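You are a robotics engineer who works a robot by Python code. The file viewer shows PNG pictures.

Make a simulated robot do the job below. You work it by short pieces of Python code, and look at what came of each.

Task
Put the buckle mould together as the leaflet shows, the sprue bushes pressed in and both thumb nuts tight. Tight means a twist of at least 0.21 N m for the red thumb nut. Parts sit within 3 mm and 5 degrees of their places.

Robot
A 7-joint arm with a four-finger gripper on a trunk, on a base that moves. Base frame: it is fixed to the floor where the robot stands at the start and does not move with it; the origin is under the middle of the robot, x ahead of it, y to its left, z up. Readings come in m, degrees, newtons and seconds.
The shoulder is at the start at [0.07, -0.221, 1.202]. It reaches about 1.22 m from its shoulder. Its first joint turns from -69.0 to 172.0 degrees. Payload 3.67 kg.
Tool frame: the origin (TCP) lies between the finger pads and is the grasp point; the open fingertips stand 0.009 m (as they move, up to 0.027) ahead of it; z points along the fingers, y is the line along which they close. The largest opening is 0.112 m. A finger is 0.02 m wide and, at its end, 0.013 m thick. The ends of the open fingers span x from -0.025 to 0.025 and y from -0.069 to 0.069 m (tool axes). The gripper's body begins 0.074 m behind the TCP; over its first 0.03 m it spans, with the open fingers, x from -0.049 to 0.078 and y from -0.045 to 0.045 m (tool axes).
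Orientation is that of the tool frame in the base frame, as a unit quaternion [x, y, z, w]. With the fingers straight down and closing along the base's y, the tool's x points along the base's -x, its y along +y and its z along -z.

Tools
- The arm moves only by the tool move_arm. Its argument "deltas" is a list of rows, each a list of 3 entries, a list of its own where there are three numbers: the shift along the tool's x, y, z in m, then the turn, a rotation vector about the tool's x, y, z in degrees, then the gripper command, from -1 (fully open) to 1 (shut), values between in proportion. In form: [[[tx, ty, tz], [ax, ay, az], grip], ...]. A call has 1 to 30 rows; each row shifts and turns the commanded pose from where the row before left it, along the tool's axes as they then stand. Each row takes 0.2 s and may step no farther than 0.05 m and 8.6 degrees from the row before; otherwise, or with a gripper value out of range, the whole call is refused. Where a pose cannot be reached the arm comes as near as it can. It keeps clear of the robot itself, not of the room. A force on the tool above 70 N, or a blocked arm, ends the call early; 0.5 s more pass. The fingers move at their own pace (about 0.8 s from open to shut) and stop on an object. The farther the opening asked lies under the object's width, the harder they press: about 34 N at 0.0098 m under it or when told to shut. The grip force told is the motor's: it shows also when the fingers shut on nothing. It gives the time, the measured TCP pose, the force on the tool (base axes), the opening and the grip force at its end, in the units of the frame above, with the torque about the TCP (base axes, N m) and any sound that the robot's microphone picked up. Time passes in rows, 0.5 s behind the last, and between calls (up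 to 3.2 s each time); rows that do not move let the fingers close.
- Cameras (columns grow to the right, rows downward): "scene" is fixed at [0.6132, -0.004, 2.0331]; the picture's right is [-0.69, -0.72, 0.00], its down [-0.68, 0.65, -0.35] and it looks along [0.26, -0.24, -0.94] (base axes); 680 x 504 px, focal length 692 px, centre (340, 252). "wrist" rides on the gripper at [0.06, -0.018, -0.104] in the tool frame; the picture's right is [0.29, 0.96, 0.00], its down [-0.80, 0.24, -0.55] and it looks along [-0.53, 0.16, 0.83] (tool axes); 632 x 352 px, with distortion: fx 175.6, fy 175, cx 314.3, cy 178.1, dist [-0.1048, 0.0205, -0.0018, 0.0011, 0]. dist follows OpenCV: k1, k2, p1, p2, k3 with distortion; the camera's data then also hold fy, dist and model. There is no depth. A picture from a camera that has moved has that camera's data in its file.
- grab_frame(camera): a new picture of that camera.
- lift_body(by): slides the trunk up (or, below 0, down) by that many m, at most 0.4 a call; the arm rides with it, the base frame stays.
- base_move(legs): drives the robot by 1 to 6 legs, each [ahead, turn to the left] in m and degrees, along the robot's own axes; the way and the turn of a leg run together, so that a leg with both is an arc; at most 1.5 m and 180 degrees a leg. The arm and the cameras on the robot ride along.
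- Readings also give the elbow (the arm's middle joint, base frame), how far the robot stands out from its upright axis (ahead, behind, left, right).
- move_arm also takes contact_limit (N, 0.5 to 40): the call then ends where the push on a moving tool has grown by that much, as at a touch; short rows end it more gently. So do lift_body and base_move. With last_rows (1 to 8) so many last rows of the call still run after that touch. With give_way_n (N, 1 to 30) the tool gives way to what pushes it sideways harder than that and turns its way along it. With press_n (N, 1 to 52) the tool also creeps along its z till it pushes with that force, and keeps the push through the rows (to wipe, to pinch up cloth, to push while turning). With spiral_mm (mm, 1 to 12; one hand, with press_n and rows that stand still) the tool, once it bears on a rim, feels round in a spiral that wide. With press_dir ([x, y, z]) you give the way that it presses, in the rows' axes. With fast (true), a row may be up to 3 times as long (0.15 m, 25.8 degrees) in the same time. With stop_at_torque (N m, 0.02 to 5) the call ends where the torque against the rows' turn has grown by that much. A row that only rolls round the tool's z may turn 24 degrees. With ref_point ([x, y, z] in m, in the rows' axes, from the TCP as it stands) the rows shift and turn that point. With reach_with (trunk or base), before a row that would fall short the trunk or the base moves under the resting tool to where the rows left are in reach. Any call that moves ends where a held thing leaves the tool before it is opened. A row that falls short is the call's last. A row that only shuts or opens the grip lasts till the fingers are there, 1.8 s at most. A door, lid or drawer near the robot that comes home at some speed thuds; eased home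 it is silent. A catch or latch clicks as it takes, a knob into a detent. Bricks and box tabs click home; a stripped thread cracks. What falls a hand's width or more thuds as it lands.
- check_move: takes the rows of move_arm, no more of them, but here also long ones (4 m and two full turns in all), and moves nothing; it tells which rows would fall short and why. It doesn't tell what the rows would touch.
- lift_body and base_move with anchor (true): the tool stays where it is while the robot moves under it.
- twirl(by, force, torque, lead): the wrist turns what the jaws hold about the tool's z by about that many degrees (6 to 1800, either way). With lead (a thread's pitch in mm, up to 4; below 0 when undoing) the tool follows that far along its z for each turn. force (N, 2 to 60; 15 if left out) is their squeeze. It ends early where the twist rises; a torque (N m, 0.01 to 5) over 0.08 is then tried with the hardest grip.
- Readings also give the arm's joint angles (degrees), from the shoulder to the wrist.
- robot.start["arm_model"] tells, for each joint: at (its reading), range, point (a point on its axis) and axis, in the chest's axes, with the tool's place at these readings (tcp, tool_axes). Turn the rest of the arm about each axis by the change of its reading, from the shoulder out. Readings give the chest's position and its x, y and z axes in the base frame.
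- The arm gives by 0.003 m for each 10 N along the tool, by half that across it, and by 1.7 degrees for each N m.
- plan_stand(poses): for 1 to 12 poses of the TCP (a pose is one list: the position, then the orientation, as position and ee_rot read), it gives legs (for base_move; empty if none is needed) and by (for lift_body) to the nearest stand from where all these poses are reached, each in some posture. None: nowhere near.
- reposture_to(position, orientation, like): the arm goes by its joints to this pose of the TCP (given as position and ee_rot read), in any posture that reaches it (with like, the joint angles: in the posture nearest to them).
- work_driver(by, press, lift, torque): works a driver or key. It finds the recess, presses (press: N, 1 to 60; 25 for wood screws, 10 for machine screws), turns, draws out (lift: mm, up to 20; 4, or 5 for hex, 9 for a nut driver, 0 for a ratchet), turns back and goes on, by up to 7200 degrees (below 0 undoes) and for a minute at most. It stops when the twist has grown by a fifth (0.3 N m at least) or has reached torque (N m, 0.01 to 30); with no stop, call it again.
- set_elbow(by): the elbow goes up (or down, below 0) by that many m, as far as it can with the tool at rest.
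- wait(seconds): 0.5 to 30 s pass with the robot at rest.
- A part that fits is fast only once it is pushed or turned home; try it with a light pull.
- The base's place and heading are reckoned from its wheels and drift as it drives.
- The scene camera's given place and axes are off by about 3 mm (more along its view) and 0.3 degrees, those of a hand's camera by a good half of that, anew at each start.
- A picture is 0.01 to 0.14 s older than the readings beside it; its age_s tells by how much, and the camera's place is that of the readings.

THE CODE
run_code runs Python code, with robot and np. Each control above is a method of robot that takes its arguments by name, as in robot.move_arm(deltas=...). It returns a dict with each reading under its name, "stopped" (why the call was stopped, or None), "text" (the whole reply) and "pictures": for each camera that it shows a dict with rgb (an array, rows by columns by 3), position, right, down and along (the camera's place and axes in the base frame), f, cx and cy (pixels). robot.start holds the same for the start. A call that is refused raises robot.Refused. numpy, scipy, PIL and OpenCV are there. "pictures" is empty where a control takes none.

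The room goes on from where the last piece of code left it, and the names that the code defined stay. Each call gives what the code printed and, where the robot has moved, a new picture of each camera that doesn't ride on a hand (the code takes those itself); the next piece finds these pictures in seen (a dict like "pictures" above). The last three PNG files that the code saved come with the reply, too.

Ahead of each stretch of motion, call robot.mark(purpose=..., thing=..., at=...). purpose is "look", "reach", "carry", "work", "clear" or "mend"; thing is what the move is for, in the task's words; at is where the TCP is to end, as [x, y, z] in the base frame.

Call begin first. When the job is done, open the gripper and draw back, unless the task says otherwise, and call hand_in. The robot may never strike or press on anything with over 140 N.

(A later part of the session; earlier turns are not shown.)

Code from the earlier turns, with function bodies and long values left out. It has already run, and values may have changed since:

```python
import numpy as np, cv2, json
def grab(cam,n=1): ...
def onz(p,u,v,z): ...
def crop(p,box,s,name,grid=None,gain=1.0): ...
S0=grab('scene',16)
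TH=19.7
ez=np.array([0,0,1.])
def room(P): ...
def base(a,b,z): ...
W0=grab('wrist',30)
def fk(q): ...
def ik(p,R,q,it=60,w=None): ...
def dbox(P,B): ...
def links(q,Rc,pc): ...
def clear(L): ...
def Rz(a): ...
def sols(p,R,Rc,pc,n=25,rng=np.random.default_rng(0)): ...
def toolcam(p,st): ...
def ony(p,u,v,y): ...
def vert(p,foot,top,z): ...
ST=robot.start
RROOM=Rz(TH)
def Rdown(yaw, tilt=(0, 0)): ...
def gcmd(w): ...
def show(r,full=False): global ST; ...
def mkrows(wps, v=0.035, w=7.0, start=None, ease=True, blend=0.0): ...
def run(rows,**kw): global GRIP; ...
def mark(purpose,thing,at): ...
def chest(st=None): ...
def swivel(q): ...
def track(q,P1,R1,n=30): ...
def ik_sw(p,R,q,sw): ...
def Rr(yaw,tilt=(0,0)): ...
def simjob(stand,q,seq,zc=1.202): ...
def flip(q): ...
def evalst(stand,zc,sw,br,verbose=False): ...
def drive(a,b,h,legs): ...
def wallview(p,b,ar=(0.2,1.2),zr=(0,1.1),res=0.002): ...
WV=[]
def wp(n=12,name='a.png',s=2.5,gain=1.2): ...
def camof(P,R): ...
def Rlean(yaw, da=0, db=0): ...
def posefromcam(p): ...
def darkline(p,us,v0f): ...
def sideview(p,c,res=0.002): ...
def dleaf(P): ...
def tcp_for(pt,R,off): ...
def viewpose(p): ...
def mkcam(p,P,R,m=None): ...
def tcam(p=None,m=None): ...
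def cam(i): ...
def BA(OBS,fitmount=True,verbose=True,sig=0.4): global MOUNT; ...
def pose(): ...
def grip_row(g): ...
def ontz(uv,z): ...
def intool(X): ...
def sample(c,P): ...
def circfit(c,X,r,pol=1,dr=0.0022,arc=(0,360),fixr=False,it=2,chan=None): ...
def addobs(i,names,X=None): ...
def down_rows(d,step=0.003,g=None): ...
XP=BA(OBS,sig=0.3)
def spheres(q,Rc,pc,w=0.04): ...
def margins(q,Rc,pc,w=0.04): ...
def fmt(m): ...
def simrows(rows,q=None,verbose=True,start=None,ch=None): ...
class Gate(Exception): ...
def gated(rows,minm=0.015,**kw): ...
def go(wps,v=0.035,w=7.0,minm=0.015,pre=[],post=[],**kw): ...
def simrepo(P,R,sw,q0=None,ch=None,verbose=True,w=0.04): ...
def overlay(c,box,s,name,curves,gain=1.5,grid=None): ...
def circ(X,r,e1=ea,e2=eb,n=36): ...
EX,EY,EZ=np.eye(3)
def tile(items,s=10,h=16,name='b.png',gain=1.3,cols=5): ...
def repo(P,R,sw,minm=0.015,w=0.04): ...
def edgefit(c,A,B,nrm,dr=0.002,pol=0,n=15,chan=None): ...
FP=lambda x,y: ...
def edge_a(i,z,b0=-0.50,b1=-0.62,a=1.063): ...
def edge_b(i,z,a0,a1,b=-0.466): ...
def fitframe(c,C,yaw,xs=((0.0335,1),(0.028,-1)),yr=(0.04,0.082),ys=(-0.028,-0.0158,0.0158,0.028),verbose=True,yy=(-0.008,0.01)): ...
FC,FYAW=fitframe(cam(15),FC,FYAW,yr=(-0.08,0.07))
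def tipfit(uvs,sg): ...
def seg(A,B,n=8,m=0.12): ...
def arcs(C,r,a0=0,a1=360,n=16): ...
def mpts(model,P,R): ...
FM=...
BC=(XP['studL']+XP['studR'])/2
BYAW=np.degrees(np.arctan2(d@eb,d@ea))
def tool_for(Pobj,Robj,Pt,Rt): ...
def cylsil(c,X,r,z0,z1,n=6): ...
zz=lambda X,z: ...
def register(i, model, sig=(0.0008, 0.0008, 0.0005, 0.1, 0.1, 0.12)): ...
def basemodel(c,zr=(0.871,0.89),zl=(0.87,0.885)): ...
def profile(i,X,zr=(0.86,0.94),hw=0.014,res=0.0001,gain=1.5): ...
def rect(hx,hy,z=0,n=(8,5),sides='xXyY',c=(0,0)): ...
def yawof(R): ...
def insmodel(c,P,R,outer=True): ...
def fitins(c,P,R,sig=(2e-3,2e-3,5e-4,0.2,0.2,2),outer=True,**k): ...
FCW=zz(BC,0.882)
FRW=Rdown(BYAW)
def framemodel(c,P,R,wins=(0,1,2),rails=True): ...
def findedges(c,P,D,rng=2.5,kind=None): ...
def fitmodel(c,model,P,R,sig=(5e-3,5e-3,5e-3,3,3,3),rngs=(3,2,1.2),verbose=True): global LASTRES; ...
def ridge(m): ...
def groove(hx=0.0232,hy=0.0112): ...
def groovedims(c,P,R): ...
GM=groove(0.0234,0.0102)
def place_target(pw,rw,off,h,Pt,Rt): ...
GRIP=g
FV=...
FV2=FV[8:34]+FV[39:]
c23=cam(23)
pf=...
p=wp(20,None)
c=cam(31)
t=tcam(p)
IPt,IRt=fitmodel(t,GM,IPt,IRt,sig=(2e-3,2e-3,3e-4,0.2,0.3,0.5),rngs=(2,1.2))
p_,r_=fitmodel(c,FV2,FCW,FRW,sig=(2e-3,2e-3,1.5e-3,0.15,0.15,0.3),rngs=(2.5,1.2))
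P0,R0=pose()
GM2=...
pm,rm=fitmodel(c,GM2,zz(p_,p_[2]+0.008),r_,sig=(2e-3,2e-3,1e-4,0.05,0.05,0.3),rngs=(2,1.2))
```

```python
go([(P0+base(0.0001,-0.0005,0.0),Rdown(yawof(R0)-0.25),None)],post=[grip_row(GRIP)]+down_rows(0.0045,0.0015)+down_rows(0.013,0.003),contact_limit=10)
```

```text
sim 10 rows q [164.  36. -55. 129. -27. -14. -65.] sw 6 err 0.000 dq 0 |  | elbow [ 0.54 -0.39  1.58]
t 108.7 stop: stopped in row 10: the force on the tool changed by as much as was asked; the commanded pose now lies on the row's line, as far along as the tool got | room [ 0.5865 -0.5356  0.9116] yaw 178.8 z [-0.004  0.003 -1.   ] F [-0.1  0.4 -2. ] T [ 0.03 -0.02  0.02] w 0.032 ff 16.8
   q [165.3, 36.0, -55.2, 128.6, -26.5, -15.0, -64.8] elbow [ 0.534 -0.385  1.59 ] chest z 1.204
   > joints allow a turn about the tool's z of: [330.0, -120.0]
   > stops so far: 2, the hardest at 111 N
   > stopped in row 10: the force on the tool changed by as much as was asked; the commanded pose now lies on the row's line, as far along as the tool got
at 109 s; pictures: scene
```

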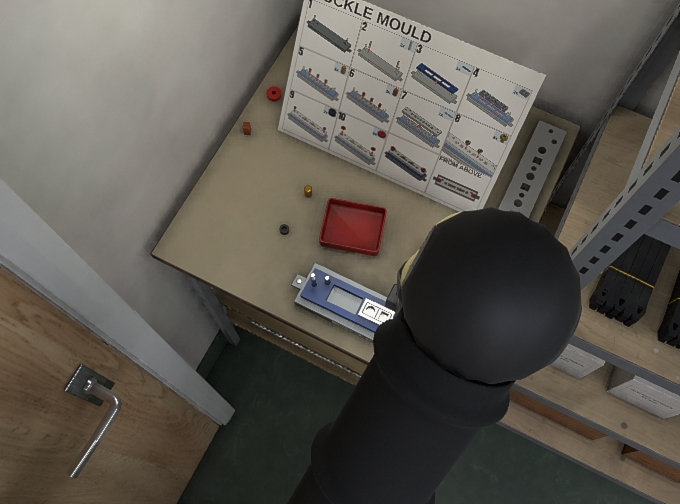

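```python
P0,R0=pose(); g=gcmd(0.044); GRIP=g
mark('clear','cavity insert',P0+0.06*ez)
go([(P0+0.06*ez,None,None)],v=0.025,pre=[grip_row(g)])
p=wp(16)
def moment(q):
    P,Rm,pts,_=fk(q); return (3.5*(pts[1]+pts[3])/2+2*pts[3]+2*(pts[3]+pts[5])/2+2.5*(pts[5]+P)/2)[:2]
print('moments',[moment(np.array(WV[i]['st']['joint angles'])).round(2) for i in(1,2,3,13)])
qn=np.array([120,20,-30,80,0,-30,-80.])
for st in [(0.645,-0.13,-35),(0.645,-0.13,-48),(0.645,-0.08,-35),(0.645,-0.08,-48),(0.645,-0.03,-40)]:
    Rc_=Rz(st[2]); pc_=np.array([st[0],st[1],1.39]); print(st)
    for n,t_,w in [('ins',(0.746,-1.039,0.891),0.042),('brass',(0.828,-1.039,0.885),0.025),('nut',(0.894,-1.036,0.878),0.04),('far',(1.02,-1.03,0.885),0.025),('spacer',(0.628,-1.031,0.878),0.028)]:
        best=None
        for lean in (2,4,6):
          for sw in (-20,-10,0,10):
            q,e=ik_sw(Rc_.T@(np.array(t_)-pc_),Rc_.T@RROOM.T@Rlean(179,0,-lean).as_matrix(),qn,sw); m=margins(q,Rc_,pc_,w); v=min(m.values())-10*e
            if best is None or v>best[0]: best=(v,lean,sw,q,m)
        print('   ',n,'lean',best[1],'sw',best[2],best[3].round(),fmt(best[4]),'mom',moment(best[3]).round(1))
    for t_ in [(0.71,-0.535,0.94),(0.66,-0.535,0.94),(0.60,-0.535,0.94)]:
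        q,e=ik_sw(Rc_.T@(np.array(t_)-pc_),Rc_.T@Rr(90),np.array([120,20,-30,130,0,20,0.]),0); print('    place',t_,q.round(),'%.3f'%e,fmt(margins(q,Rc_,pc_)))
```

```text
sim 5 rows q [170.  30. -56. 129. -21. -21. -69.] sw 7 err 0.000 dq 3 |  | elbow [ 0.53 -0.34  1.63]
t 110.6 stop: None | room [ 0.5846 -0.5347  0.9705] yaw 178.8 z [ 0.006 -0.003 -1.   ] F [0.8 0.6 0. ] T [-0.03  0.   -0.03] w 0.0438 ff 0.0
   q [169.8, 30.0, -57.0, 129.5, -19.3, -20.5, -71.7] elbow [ 0.533 -0.335  1.629] chest z 1.2041
   > joints allow a turn about the tool's z of: [330.0, -100.0]
   > stops so far: 2, the hardest at 111 N
view 32
moments [array([ 2.99, -5.75]), array([ 3.21, -6.43]), array([ 3.31, -5.27]), array([ 4.21, -4.33])]
(0.645, -0.13, -35)
    ins lean 6 sw 10 [121.  44. -13.  93. -39. -16. -42.] wallB 7 leaf 20 mom [ 4.1 -5.5]
    brass lean 6 sw 0 [114.  32. -14.  89.  -7. -16. -62.] wallB 14 leaf 15 mom [ 4.7 -5. ]
    nut lean 4 sw 10 [112.  34.  -3.  83. -28. -23. -42.] wallB 10 leaf 15 mom [ 4.9 -4.9]
    far lean 2 sw 10 [106.  26.   2.  72. -20. -33. -42.] wallL 7 wallB 17 leaf 18 mom [ 5.5 -4.3]
    spacer lean 2 sw -10 [ 118.   40.  -28.   94.   31.  -17. -110.] wallB 16 leaf 20 mom [ 3.9 -5.7]
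    place (0.71, -0.535, 0.94) [116.  17.  -8. 144.   0.  37.  36.] 0.096 
    place (0.66, -0.535, 0.94) [116.  28. -13. 144.   0.  41.  25.] 0.126 
    place (0.6, -0.535, 0.94) [120.  43. -21. 144.  -0.  44.   8.] 0.144 
(0.645, -0.13, -48)
    ins lean 6 sw 0 [112.  23.  -9.  88.  -6. -17. -66.] wallB 7 leaf 17 mom [ 5.2 -4.2]
    brass lean 6 sw 10 [110.  23.   1.  82. -29. -23. -42.] wallB 14 leaf 13 mom [ 5.4 -4. ]
    nut lean 4 sw 10 [106.  19.   4.  76. -23. -28. -44.] wallB 10 leaf 12 mom [ 5.7 -3.7]
    far lean 2 sw -20 [ 99.  -3. -19.  62.  28. -40. -69.] wallL 7 wallB 17 leaf 10 mom [ 6.1 -2.5]
    spacer lean 2 sw -10 [ 112.   25.  -19.   90.   27.  -20. -102.] wallB 16 leaf 17 mom [ 4.9 -4.7]
    place (0.71, -0.535, 0.94) [118.   0.  -0. 144.  -0.  29.  42.] 0.038 
    place (0.66, -0.535, 0.94) [116.   8.  -4. 144.   0.  34.  33.] 0.076 
    place (0.6, -0.535, 0.94) [116.  21.  -9. 144.   0.  39.  19.] 0.108 
(0.645, -0.08, -35)
    ins lean 6 sw -10 [113.  33. -23.  85.  23. -20. -92.] wallB 7 leaf 14 mom [ 4.6 -5.3]
    brass lean 6 sw 10 [113.  40.  -6.  81. -28. -24. -48.] wallB 14 leaf 11 mom [ 4.7 -5.4]
    nut lean 4 sw 10 [109.  36.  -1.  75. -23. -28. -49.] wallB 10 leaf 11 mom [ 5.  -5.1]
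    far lean 2 sw -10 [102.  18. -13.  62.  13. -38. -65.] wallL 7 wallB 17 leaf 12 mom [ 5.7 -4.2]
    spacer lean 2 sw 10 [122.  53. -17.  86. -24. -22. -66.] wallB 16 leaf 16 mom [ 3.6 -6.2]
    place (0.71, -0.535, 0.94) [120.  22. -12. 144.  -0.  30.  30.] 0.044 
    place (0.66, -0.535, 0.94) [121.  31. -17. 144.  -0.  33.  20.] 0.071 
    place (0.6, -0.535, 0.94) [125.  43. -26. 144.  -0.  36.   6.] 0.087 
(0.645, -0.08, -48)
    ins lean 6 sw 0 [110.  24.  -8.  79.  -4. -23. -69.] wallB 7 leaf 13 mom [ 5.3 -4.4]
    brass lean 4 sw -10 [105.  14. -13.  72.  16. -30. -77.] wallB 11 leaf 11 mom [ 5.7 -3.8]
    nut lean 2 sw -10 [102.  10. -12.  65.  15. -36. -71.] wallB 9 leaf 10 mom [ 5.9 -3.5]
    far lean 2 sw 0 [ 97.   8.  -1.  51.  -1. -44. -54.] wallL 7 wallB 17 leaf 8 mom [ 6.2 -3. ]
    spacer lean 2 sw 0 [111.  32. -12.  82.  -0. -24. -81.] wallB 16 leaf 14 mom [ 4.9 -5. ]
    place (0.71, -0.535, 0.94) [120.   6.  -3. 143.  -0.  23.  36.] 0.000 
    place (0.66, -0.535, 0.94) [119.  13.  -7. 144.   1.  27.  26.] 0.022 
    place (0.6, -0.535, 0.94) [120.  23. -13. 144.   0.  31.  16.] 0.050 
(0.645, -0.03, -40)
    ins lean 6 sw -10 [108.  29. -18.  74.  16. -27. -86.] wallB 7 leaf 8 mom [ 5.  -5.1]
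    brass lean 4 sw 10 [106.  35.   0.  67. -19. -33. -57.] wallB 11 leaf 12 mom [ 5.2 -5.1]
    nut lean 2 sw 10 [101.  31.   4.  60. -16. -39. -56.] wallB 9 leaf 11 mom [ 5.5 -4.8]
    far lean 2 sw 10 [ 95.  23.   8.  46. -14. -47. -52.] wallL 7 wallB 17 leaf 6 mom [ 6.  -4.2]
    spacer lean 2 sw 10 [113.  48.  -9.  76. -19. -29. -71.] wallB 16 leaf 11 mom [ 4.2 -6. ]
    place (0.71, -0.535, 0.94) [123.  19. -12. 142.   0.  21.  27.] 0.000 
    place (0.66, -0.535, 0.94) [123.  26. -16. 144.  -0.  24.  20.] 0.000 
    place (0.6, -0.535, 0.94) [126.  35. -23. 144.  -0.  26.   9.] 0.013
at 111 s; pictures: scene, a.png
```

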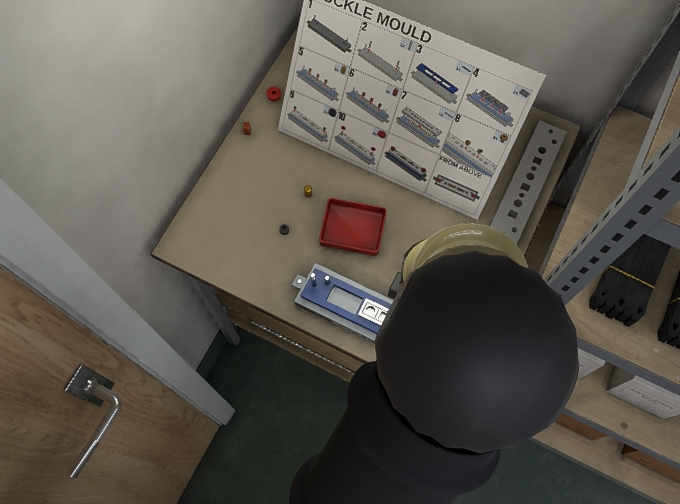

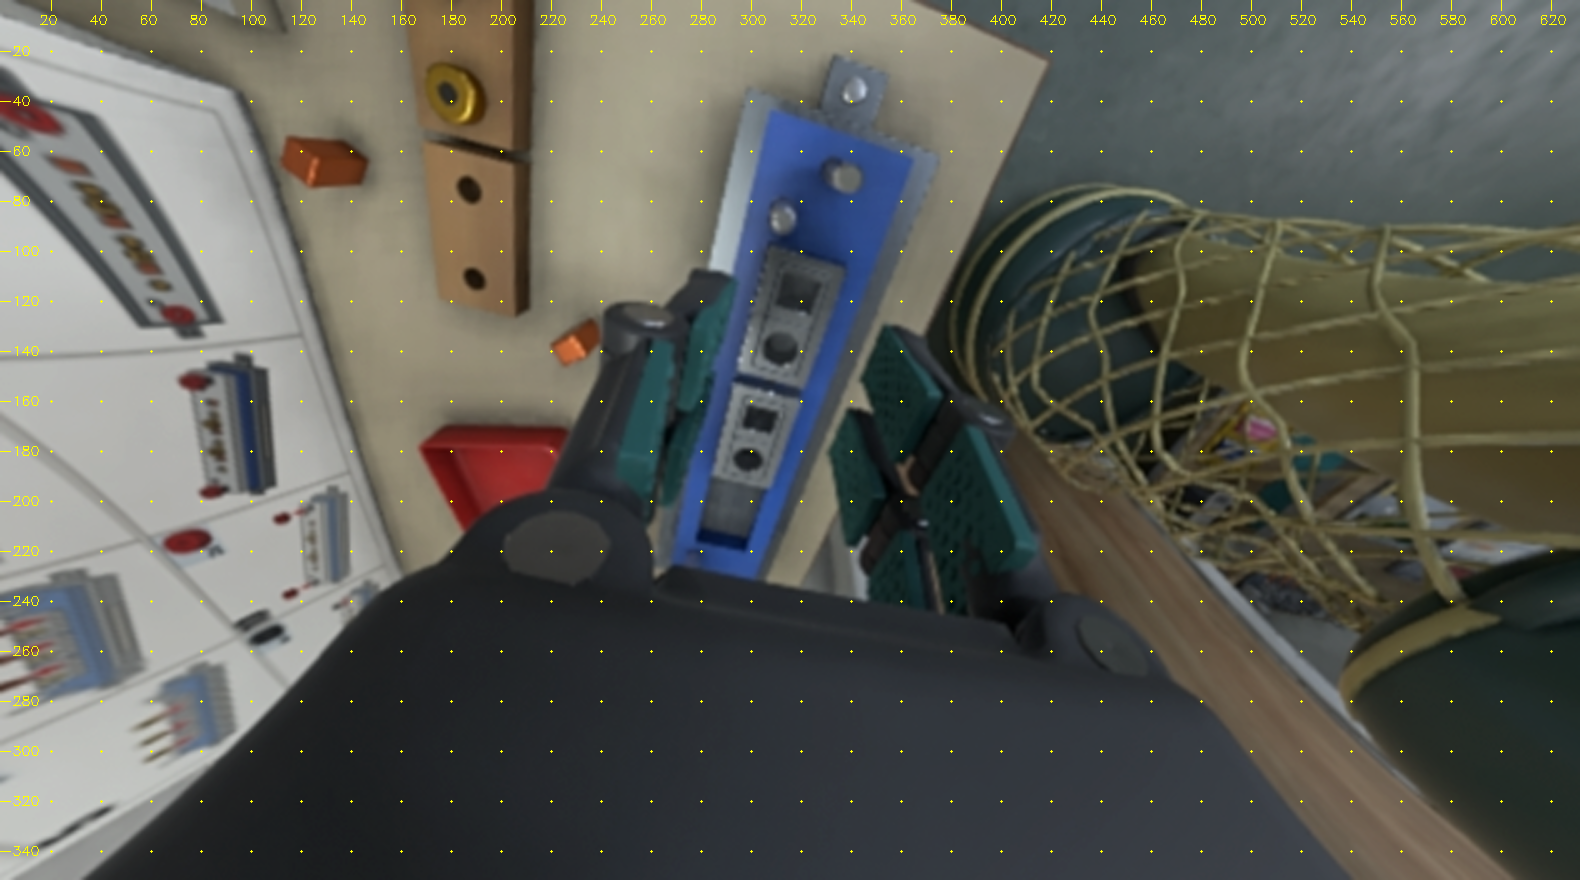

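```python
def basepose():
    x,y,h=ST['robot x, y, heading']; r=room([x,y,0]); return r[0],r[1],h-TH
def simbase(legs,q,zc,Pr=None,Rr_=None,start=None,w=0.04):
    a,b,h=start or basepose(); M={}; qs=[]; em=0
    for a,b,h in drive(a,b,h,legs):
        Rc_=Rz(h); pc_=np.array([a,b,zc])
        if Pr is not None: q,e=ik(Rc_.T@(Pr-pc_),Rc_.T@Rr_,q); em=max(em,e)
        qs.append(q)
        for k,v in margins(q,Rc_,pc_,w).items(): M[k]=min(M.get(k,9),v)
    qs=np.array(qs); print('base ->',np.round([a,b,h],3),'q',q.round(),'sw %.0f err %.3f'%(swivel(q),em),'min',qs.min(0).round(),'max',qs.max(0).round(),fmt(M),'tool',(Rc_@fk(q)[0]+pc_).round(3))
    return q,(a,b,h)
print(basepose())
legs=[[0,-63.5],[0.29,0],[0,48]]
Rc,pc=chest(); pc2=pc+0.185*ez
for tgt in [(0.62,-0.72,1.14),(0.66,-0.78,1.16),(0.70,-0.76,1.16)]:
    P=base(*tgt); R=Rdown(179); st=(pose()[0]+0.185*ez,pose()[1])
    q,_,_=simrows(mkrows([(P,R,None)],start=st),start=st,ch=(Rc,pc2)); print(moment(q).round(1))
    q,bp=simbase(legs,q,pc2[2],np.array(tgt),Rr(179))
```

```text
(np.float64(0.642675287840006), np.float64(0.1879583049502346), -29.5)
sim 7 rows q [161.  41. -47. 103. -18. -35. -72.] sw 10 err 0.000 dq 5 |  | elbow [ 0.54 -0.43  1.74]
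[ 2.7 -5.9]
base -> [  0.627  -0.102 -45.   ] q [156.  18. -27. 138. -16. -13. -60.] sw 4 err 0.000 min [120. -10. -42.  67. -19. -54. -71.] max [157.  40.  22. 138. -13. -13. -56.] rack 40 tool [ 0.62 -0.72  1.14]
sim 9 rows q [156.  42. -41.  93. -17. -42. -71.] sw 11 err 0.000 dq 5 |  | elbow [ 0.56 -0.45  1.71]
[ 3.  -6.1]
base -> [  0.627  -0.102 -45.   ] q [155.  18. -23. 130. -13. -21. -60.] sw 5 err 0.000 min [113. -12. -36.  49. -17. -65. -70.] max [155.  41.  23. 130. -10. -21. -58.] rack 48 tool [ 0.66 -0.78  1.16]
sim 9 rows q [154.  39. -38.  95. -16. -40. -69.] sw 10 err 0.000 dq 5 |  | elbow [ 0.59 -0.44  1.72]
[ 3.2 -5.9]
base -> [  0.627  -0.102 -45.   ] q [153.  14. -19. 130. -11. -20. -57.] sw 4 err 0.000 min [114. -15. -34.  51. -16. -63. -68.] max [153.  38.  26. 130.  -8. -20. -55.]  tool [ 0.7  -0.76  1.16]
at 111 s; pictures: none, as the robot has not moved
```

```python
mark('reach','cavity insert behind the leaflet',base(0.746,-1.039,0.891))
show(robot.lift_body(by=0.18))
go([(base(0.71,-0.735,1.15),Rdown(179),None)])
q,bp=simbase(legs,np.array(ST['joint angles']),ST['chest position'][2],room(ST['position']),Rr(179))
SC=[]
def sp(n=6):
    s=grab('scene',n); s['st']=ST; SC.append(s); return s
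sp()
r=show(robot.base_move(legs=legs,anchor=True),True); print(basepose())
p=wp(16); sp();
```

```text
t 113.3 stop: None | room [ 0.5847 -0.5356  1.1509] yaw 178.8 z [ 0.006 -0.003 -1.   ] F [-0.9  0.  -0.3] T [-0.01 -0.02 -0.02] w 0.0438 ff 0.1
   q [169.9, 29.6, -57.0, 129.5, -18.6, -20.7, -72.4] elbow [ 0.535 -0.335  1.807] chest z 1.3817
   > stops so far: 2, the hardest at 111 N
sim 8 rows q [154.  37. -39.  99. -15. -38. -68.] sw 9 err 0.000 dq 5 |  | elbow [ 0.6  -0.43  1.73]
t 115.4 stop: None | room [ 0.7105 -0.7342  1.1493] yaw 178.7 z [-0.009 -0.002 -1.   ] F [ 0.7  0.4 -1.4] T [-0.    0.02 -0.05] w 0.0438 ff 0.0
   q [152.3, 36.3, -39.0, 99.1, -11.7, -37.3, -69.7] elbow [ 0.616 -0.429  1.732] chest z 1.3851
   > joints allow a turn about the tool's z of: [300.0, -130.0]
   > stops so far: 2, the hardest at 111 N
base -> [  0.627  -0.102 -45.   ] q [152.  12. -18. 133.  -6. -17. -59.] sw 2 err 0.000 min [117. -18. -34.  57. -12. -59. -69.] max [152.  35.  26. 133.  -4. -17. -57.]  tool [ 0.71  -0.734  1.149]
t 127.7 stop: None | room [ 0.7151 -0.7316  1.1483] yaw 179.4 z [-0.008  0.001 -1.   ] F [-0.2 -0.6  0.9] T [ 0.04  0.01 -0.02] w 0.0438 ff 0.1
   q [132.0, -16.8, 19.9, 86.0, -6.5, -44.4, -61.6] elbow [ 0.554 -0.412  1.691] chest z 1.3852
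   > time_s: 127.7
   > position: [0.9199, -0.4477, 1.1483]
   > ee_rot: [-0.166, 0.986, 0.0, -0.004]
   > force: [0.0, -0.6, 0.9]
   > ft_torque: [0.04, 0.02, -0.02]
   > gripper_width: 0.0438
   > finger_force: 0.1
   > joint angles: [132.0, -16.8, 19.9, 86.0, -6.5, -44.4, -61.6]
   > elbow: [0.66, -0.2008, 1.6907]
   > trunk travel left (down, up): [-0.834, 0.006]
   > robot x, y, heading: [0.5822, 0.2595, -73.1]
   > stands out: [0.845, 0.28, 0.3, 0.305]
   > chest position: [0.5811, 0.2572, 1.3852]
   > chest axes: [[0.2955, -0.9554, -0.0009], [0.9554, 0.2955, 0.0], [0.0003, -0.0008, 1.0]]
   > stops so far: 2, the hardest at 111 N
   > cut short: leg 2
(np.float64(0.6356003707503584), np.float64(0.04805474692480545), -92.8)
view 33
at 128 s; pictures: scene, a.png
```

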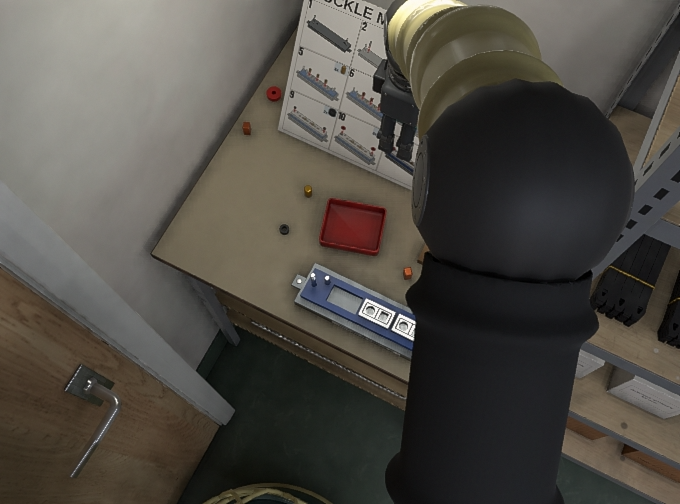

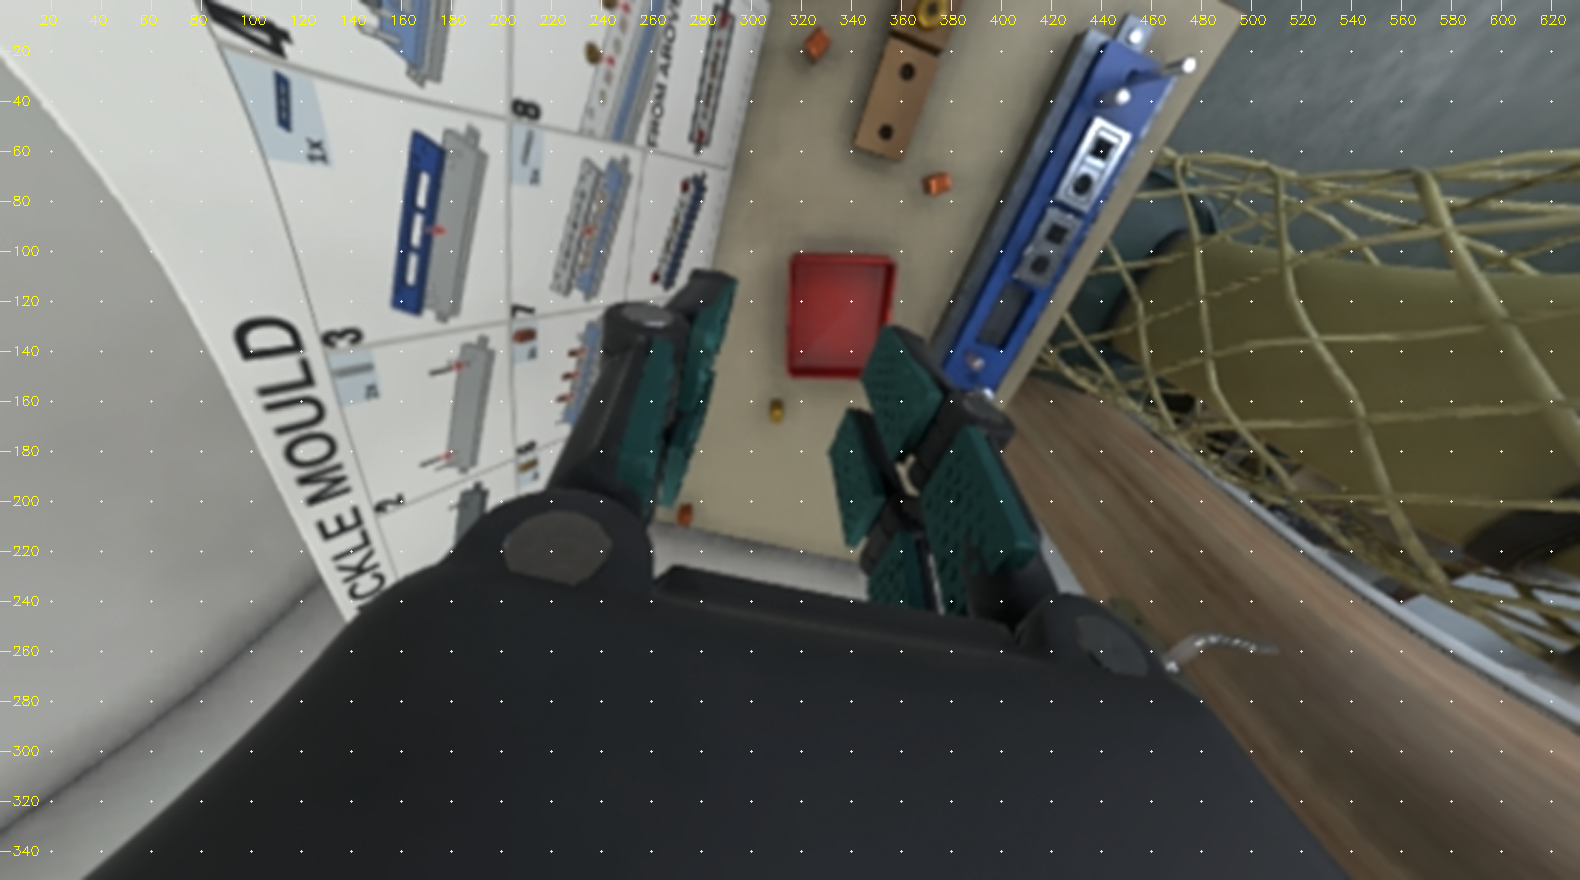

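```python
legs=[[0.15,0],[0,47]]
q,bp=simbase(legs,np.array(ST['joint angles']),ST['chest position'][2],room(ST['position']),Rr(179))
r=show(robot.base_move(legs=legs,anchor=True)); print(basepose())
sp();
```

```text
base -> [  0.628  -0.102 -45.8  ] q [152.  11. -16. 133.  -5. -17. -59.] sw 2 err 0.000 min [132. -18. -16.  87.  -6. -43. -61.] max [152.  11.  26. 133.  -3. -17. -57.]  tool [ 0.715 -0.732  1.148]
t 128.8 stop: None | room [ 0.7144 -0.7305  1.1479] yaw 179.3 z [-0.008  0.003 -1.   ] F [-0.4 -0.5 -0.8] T [ 0.01 -0.   -0.02] w 0.0438 ff 0.1
   q [133.8, -17.0, 20.7, 89.7, -6.3, -42.4, -60.9] elbow [ 0.555 -0.422  1.701] chest z 1.385
   > stops so far: 2, the hardest at 111 N
   > cut short: leg 1
(np.float64(0.6335436756474333), np.float64(0.025104801276643156), -92.60000000000001)
at 129 s; pictures: scene
```

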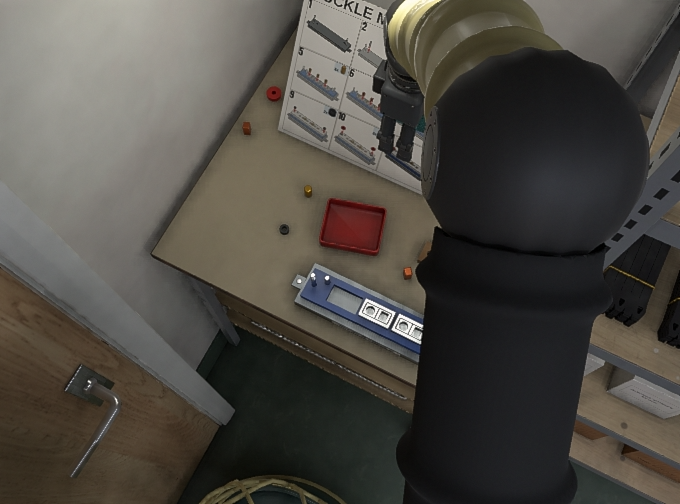

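```python
q,bp=simbase([[0.125,0]],np.array(ST['joint angles']),ST['chest position'][2])
r=show(robot.base_move(legs=[[0.125,0]])); print(basepose())
assert not r['stopped']
sp()
legs=[[0,-46-basepose()[2]]]
q,bp=simbase(legs,np.array(ST['joint angles']),ST['chest position'][2],room(ST['position']),Rr(179))
r=show(robot.base_move(legs=[[0.,float(legs[0][1])]],anchor=True)); print(basepose(),ST['chest axes'])
p=wp(16); sp();
```

```text
base -> [  0.628  -0.1   -92.6  ] q [134. -17.  21.  90.  -6. -42. -61.] sw 4 err 0.000 min [134. -17.  21.  90.  -6. -42. -61.] max [134. -17.  21.  90.  -6. -42. -61.]  tool [ 0.708 -0.855  1.148]
t 134.6 stop: stopped in leg 1: the robot was blocked (the scanner: something stands in an arm's way); the commanded pose is now the measured one | room [ 0.7111 -0.8198  1.1473] yaw 179.4 z [-0.008  0.003 -1.   ] F [-0.3  0.2 -0.1] T [0.   0.01 0.  ] w 0.0438 ff 0.0
   q [132.6, -14.2, 23.6, 89.6, -12.7, -43.0, -56.3] elbow [ 0.529 -0.521  1.7  ] chest z 1.3855
   > stops so far: 3, the hardest at 111 N
   > stopped in leg 1: the robot was blocked (the scanner: something stands in an arm's way); the commanded pose is now the measured one
(np.float64(0.6300011142251563), np.float64(-0.06369863479747165), -92.4)
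Traceback (most recent call last):
  File "code79", line 4, in <module>
    assert not r['stopped']
           ^^^^^^^^^^^^^^^^
AssertionError
at 135 s; pictures: scene
```

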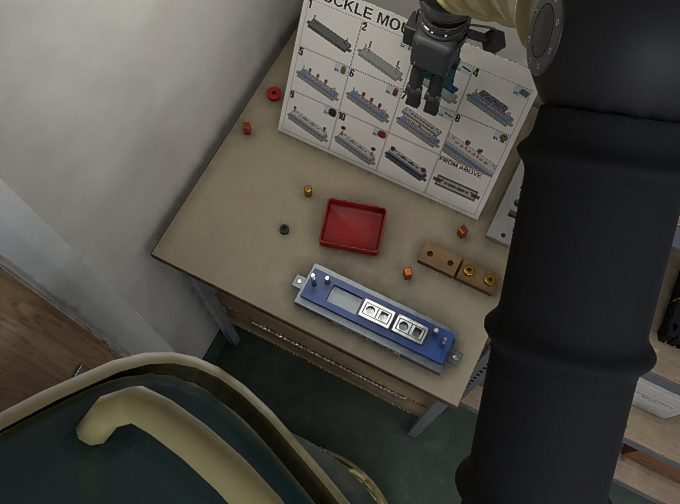

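```python
sp()
legs=[[0.,float(-44-basepose()[2])]]
q,bp=simbase(legs,np.array(ST['joint angles']),ST['chest position'][2],room(ST['position']),Rr(179))
r=show(robot.base_move(legs=legs,anchor=True)); print(basepose(),ST['chest axes'])
p=wp(16); sp();
crop(SC[-2],(380,0,560,130),7,'b.png',10,2.0); crop(SC[-1],(360,0,540,130),7,'c.png',10,2.0)
```

```text
base -> [  0.63   -0.064 -44.   ] q [149.  21. -20. 118. -15. -27. -57.] sw 7 err 0.000 min [133. -12. -20.  92. -15. -41. -57.] max [149.  21.  22. 118. -12. -27. -55.]  tool [ 0.711 -0.82   1.147]
t 137.5 stop: stopped in leg 1: the robot was blocked (the scanner: something stands in an arm's way); the commanded pose is now the measured one | room [ 0.711  -0.8195  1.147 ] yaw 179.4 z [-0.006  0.003 -1.   ] F [-0.3 -0.4 -0.1] T [-0.02  0.02  0.  ] w 0.0438 ff 0.0
   q [132.9, -12.2, 22.2, 91.3, -12.8, -41.9, -56.0] elbow [ 0.532 -0.524  1.702] chest z 1.3855
   > stops so far: 4, the hardest at 111 N
   > stopped in leg 1: the robot was blocked (the scanner: something stands in an arm's way); the commanded pose is now the measured one
(np.float64(0.6286702905057142), np.float64(-0.06237239642230278), -90.0) [[0.3352, -0.9422, -0.0002], [0.9422, 0.3352, 0.0001], [0.0, -0.0002, 1.0]]
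view 34
at 138 s; pictures: scene, a.png, b.png, c.png
```

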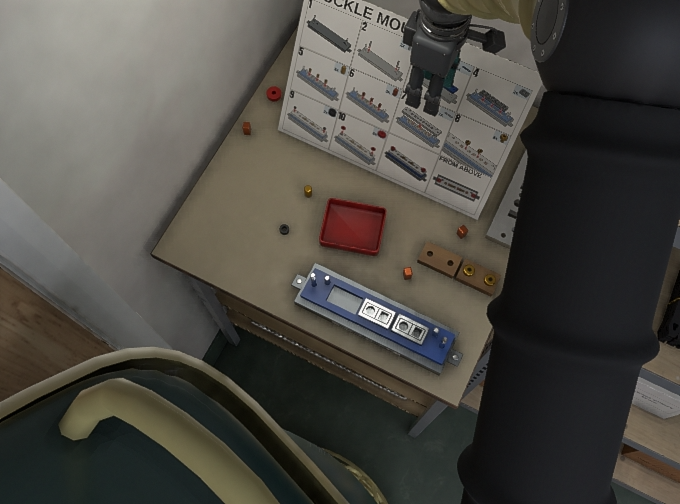

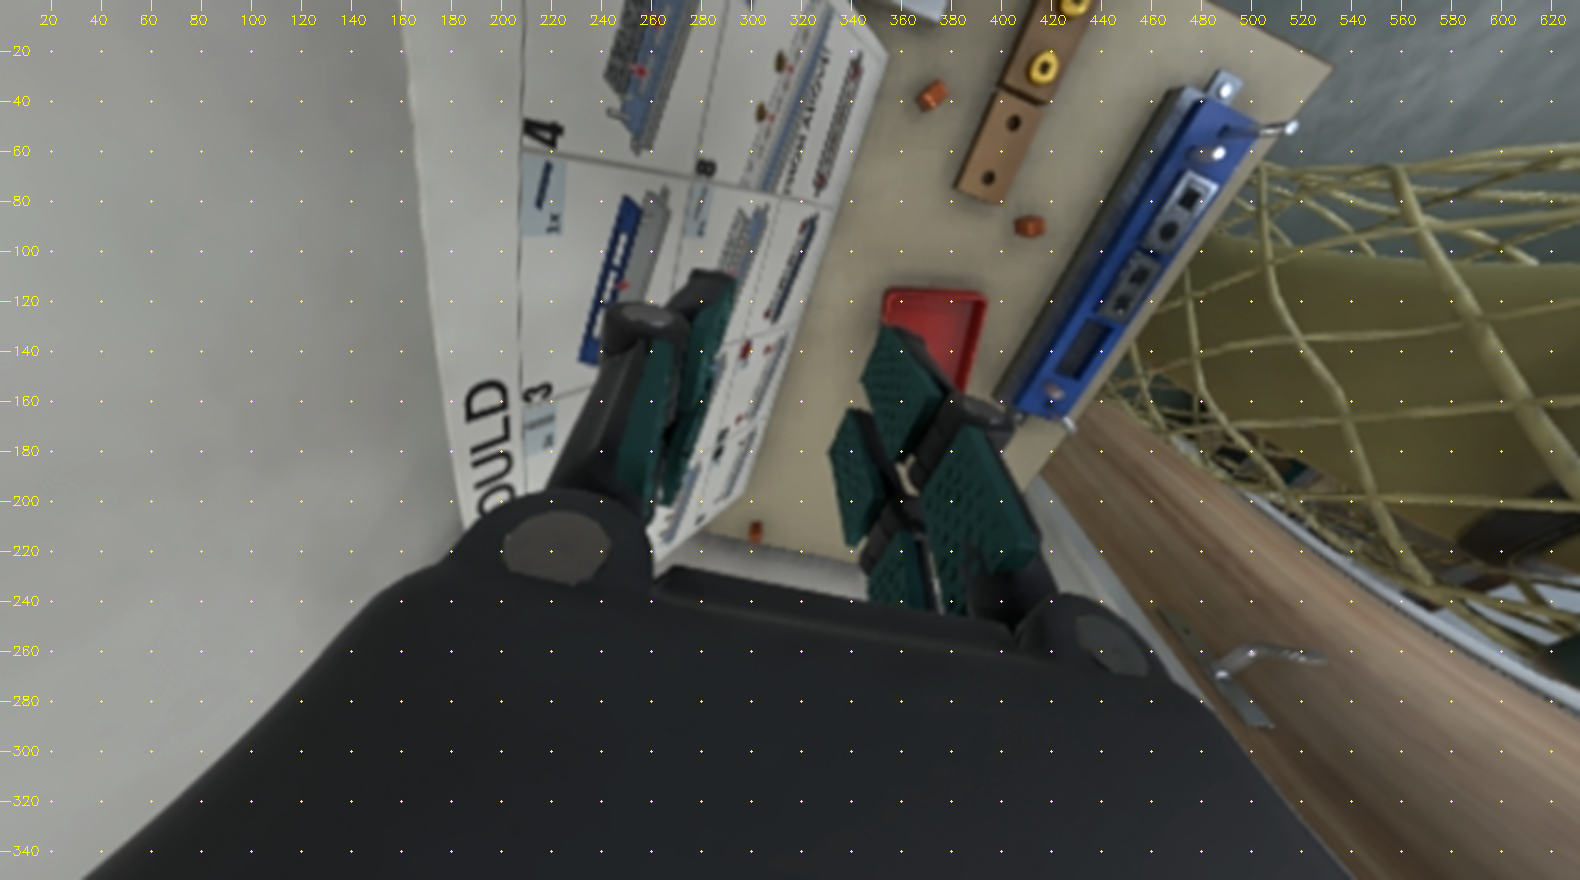

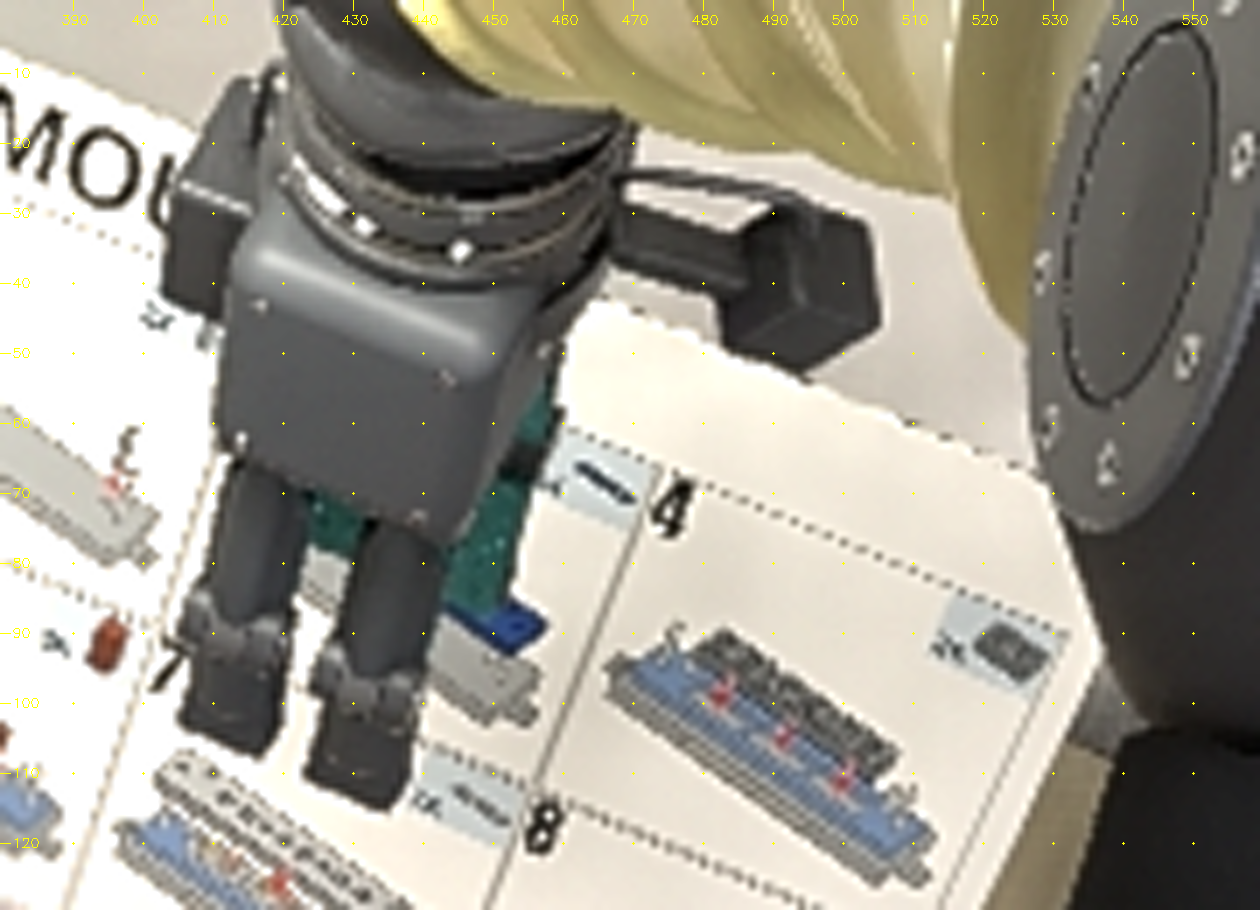

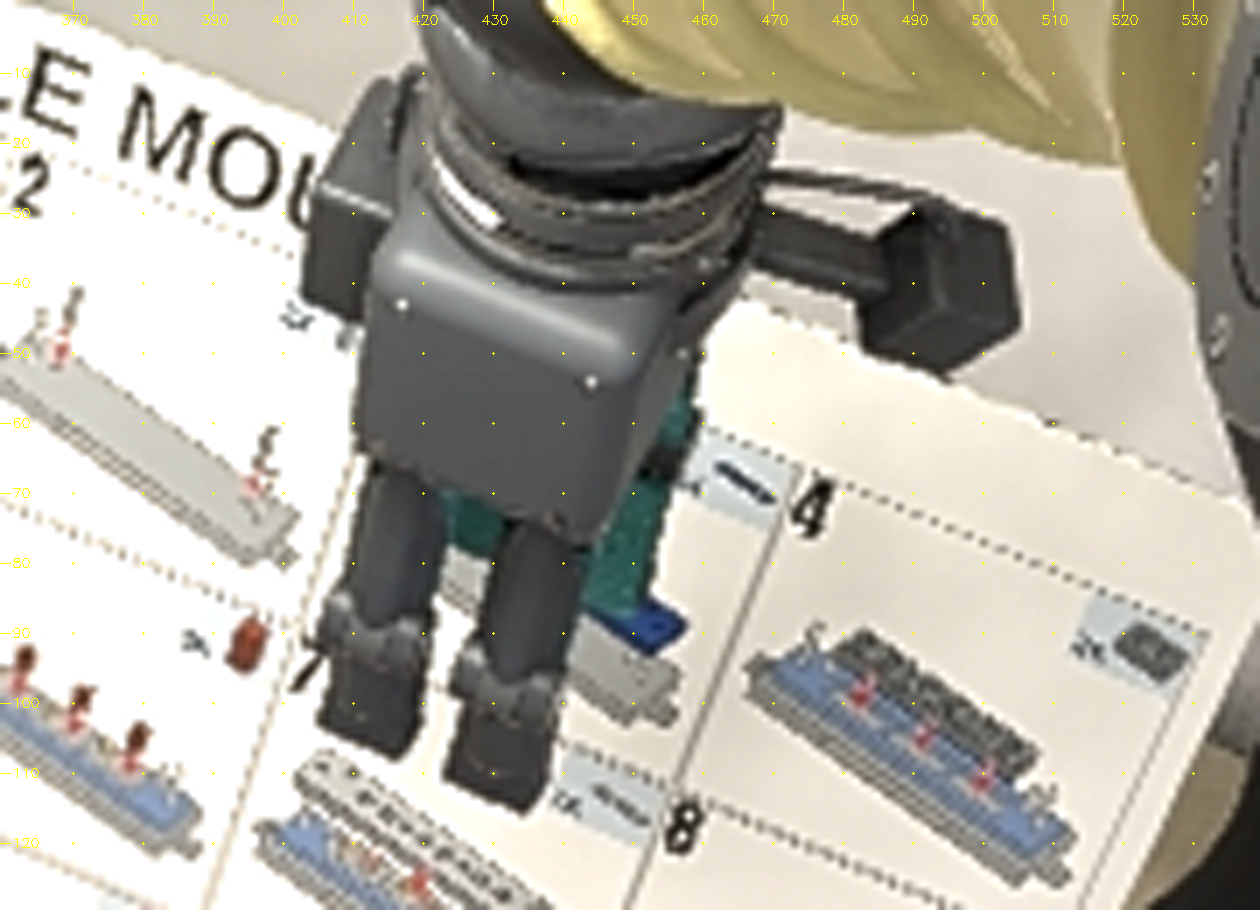

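```python
c=cam(34)
for n,uv,z in [('studR',(515.5,50.5),0.931),('pinTopR',(486.5,60.7),0.9058),('bushL',(417,26.7),0.8743),('studL',(426.5,169),0.931)]:
    print(n,(room(onz(c,*uv,z)-XP[n])*1e3).round(1))
print('block hole',room(onz(c,394.7,70.7,0.864)),'was',room(onz(cam(7),354.7,99.3,0.864)),'copper far',room(onz(c,301.5,214,0.872)),room(onz(cam(12),486.5,216.5,0.872)))
# scene camera against the first-stand frame
for n,uv in dict(studR=(444.7,338.5),studL=(312.4,274.3),bushR=(490,278.7),bushL=(468.8,269.2),tp1=(502.7,234.7),fsF=(278,148.7)).items(): print(n,(room(XP[n]-onz(S0,*uv,XP[n][2]-0.006))*1e3).round(1))
print('door foot',room(onz(S0,219,425,-0.006)),room(onz(S0,178,502,-0.006)),'architrave',room(onz(S0,225,424.5,-0.006)),room(onz(S0,234.5,410,-0.006)))
print('W0 door',[room(onz(W0,*uv,0)) for uv in((281,149),(384,145.5),(279,146.5),(272,147))])
crop(SC[-1],(0,280,400,504),3.5,'b.png',20,2.0)
crop(WV[34],(420,140,632,352),5,'c.png',20,2.0)
```

```text
studR [4.6 0.2 0.1]
pinTopR [ 4.5 -0.1  0.2]
bushL [5.6 1.3 0.1]
studL [-1.4 -8.3 -0.1]
block hole [ 0.6153 -0.6827  0.864 ] was [ 0.6103 -0.6837  0.864 ] copper far [ 1.0312 -0.7659  0.872 ] [ 1.0262 -0.7644  0.872 ]
studR [-15.7  -6.    6. ]
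studL [-18.5  -8.7   6. ]
bushR [-17.8  -3.7   6. ]
bushL [-18.4  -4.7   6. ]
tp1 [-19.4  -3.3   6. ]
fsF [-24.   -7.2   6. ]
door foot [ 0.9946 -0.2692 -0.006 ] [ 0.9914 -0.0378 -0.006 ] architrave [ 0.9799 -0.2781 -0.006 ] [ 0.9758 -0.3261 -0.006 ]
W0 door [array([ 0.9681, -0.2652,  0.    ]), array([0.9788, 0.518 , 0.    ]), array([ 0.9468, -0.2772,  0.    ]), array([ 0.9475, -0.3312,  0.    ])]
at 138 s; pictures: b.png, c.png
```

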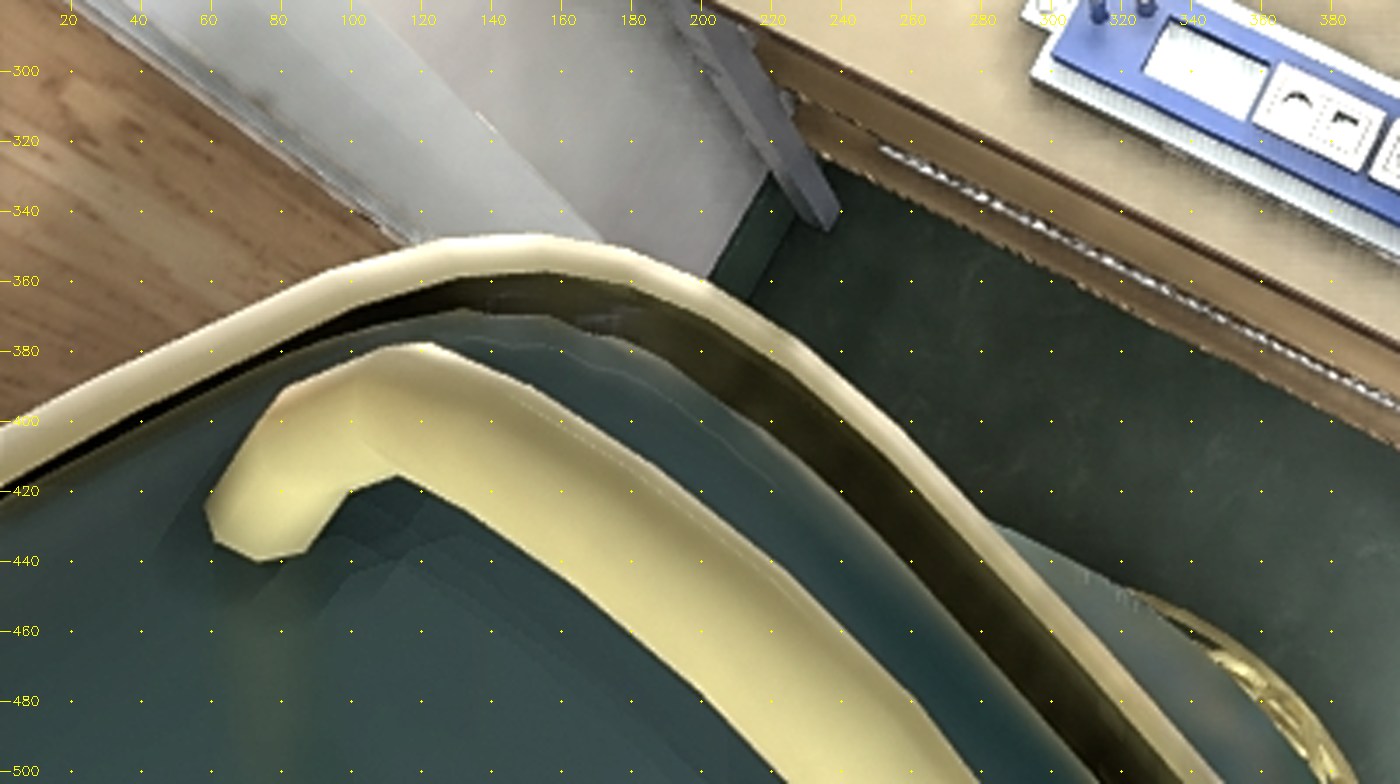

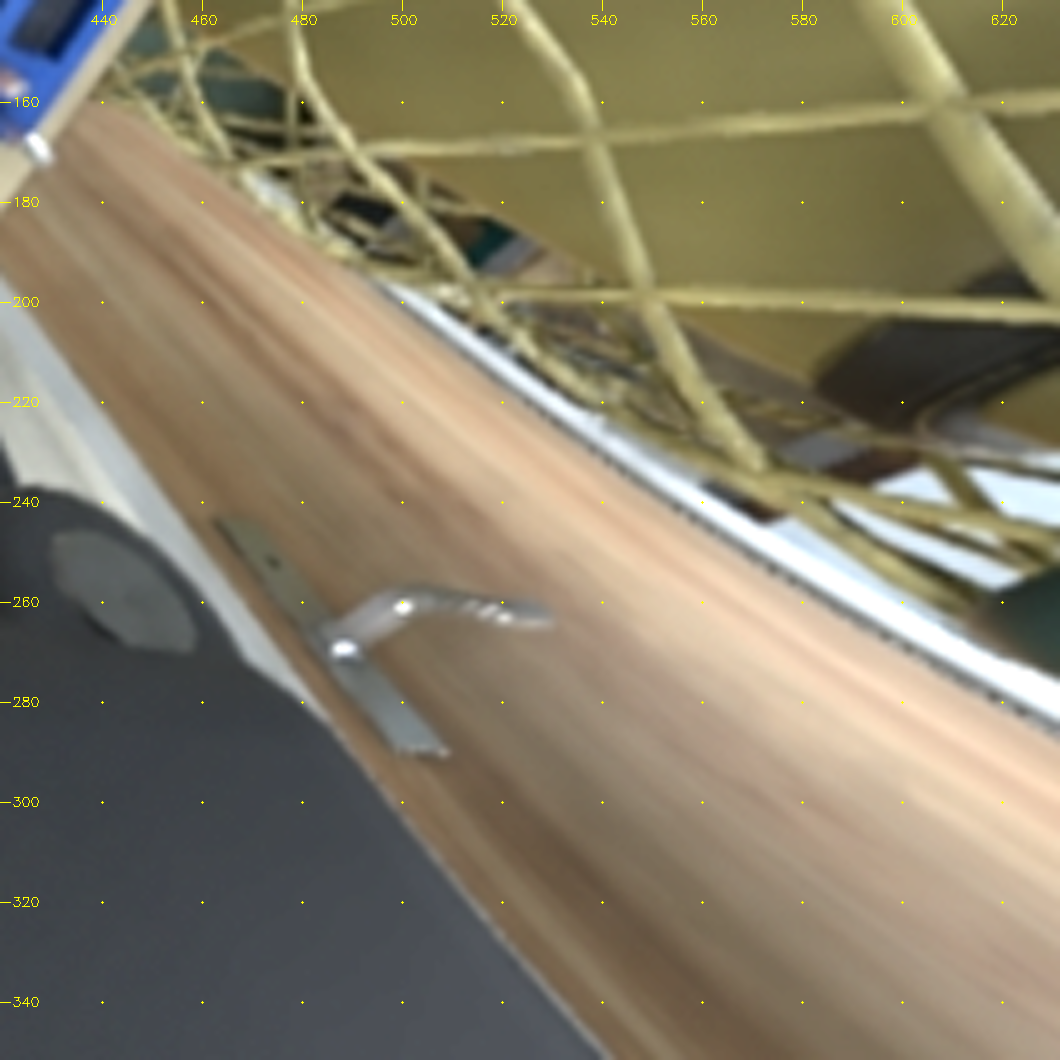

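```python
q,bp=simbase([[0,13]],np.array(ST['joint angles']),ST['chest position'][2])
r=show(robot.base_move(legs=[[0.,13.]])); print(basepose())
assert not r['stopped']
legs=[[0.,float(-43-basepose()[2])]]
q,bp=simbase(legs,np.array(ST['joint angles']),ST['chest position'][2],room(ST['position']),RROOM.T@pose()[1].as_matrix())
r=show(robot.base_move(legs=legs,anchor=True)); print(basepose(),ST['chest axes'])
p=wp(16); sp();
```

```text
base -> [  0.629  -0.062 -77.   ] q [133. -12.  22.  91. -13. -42. -56.] sw 8 err 0.000 min [133. -12.  22.  91. -13. -42. -56.] max [133. -12.  22.  91. -13. -42. -56.]  tool [ 0.88  -0.78   1.148]
t 139.1 stop: None | room [ 0.8789 -0.7813  1.1476] yaw -167.8 z [-0.01   0.003 -1.   ] F [-0.1  0.3  0.7] T [-0.01  0.01  0.01] w 0.0438 ff 0.0
   q [132.9, -12.3, 22.2, 91.3, -12.8, -42.0, -56.0] elbow [ 0.636 -0.536  1.706] chest z 1.3857
   > stops so far: 4, the hardest at 111 N
(np.float64(0.6275475073749855), np.float64(-0.06165173142290918), -77.3)
base -> [  0.628  -0.062 -43.   ] q [143.  13.  -6. 112. -14. -31. -55.] sw 7 err 0.000 min [133. -11.  -6.  92. -14. -42. -56.] max [143.  13.  21. 112. -13. -31. -55.]  tool [ 0.879 -0.781  1.148]
t 143.3 stop: stopped in leg 1: the robot was blocked (the scanner: something stands in an arm's way); the commanded pose is now the measured one | room [ 0.8764 -0.7834  1.1476] yaw -167.4 z [-0.004  0.    -1.   ] F [-0.3  0.  -0.5] T [ 0.02 -0.01 -0.01] w 0.0438 ff 0.0
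   q [134.8, -4.6, 15.8, 97.8, -13.4, -38.2, -55.3] elbow [ 0.649 -0.555  1.725] chest z 1.3857
   > stops so far: 5, the hardest at 111 N
   > stopped in leg 1: the robot was blocked (the scanner: something stands in an arm's way); the commanded pose is now the measured one
(np.float64(0.6300035104039289), np.float64(-0.06072542201357488), -68.0) [[0.668, -0.7441, -0.0002], [0.7441, 0.668, 0.0002], [0.0, -0.0003, 1.0]]
view 35
at 143 s; pictures: scene, a.png
```

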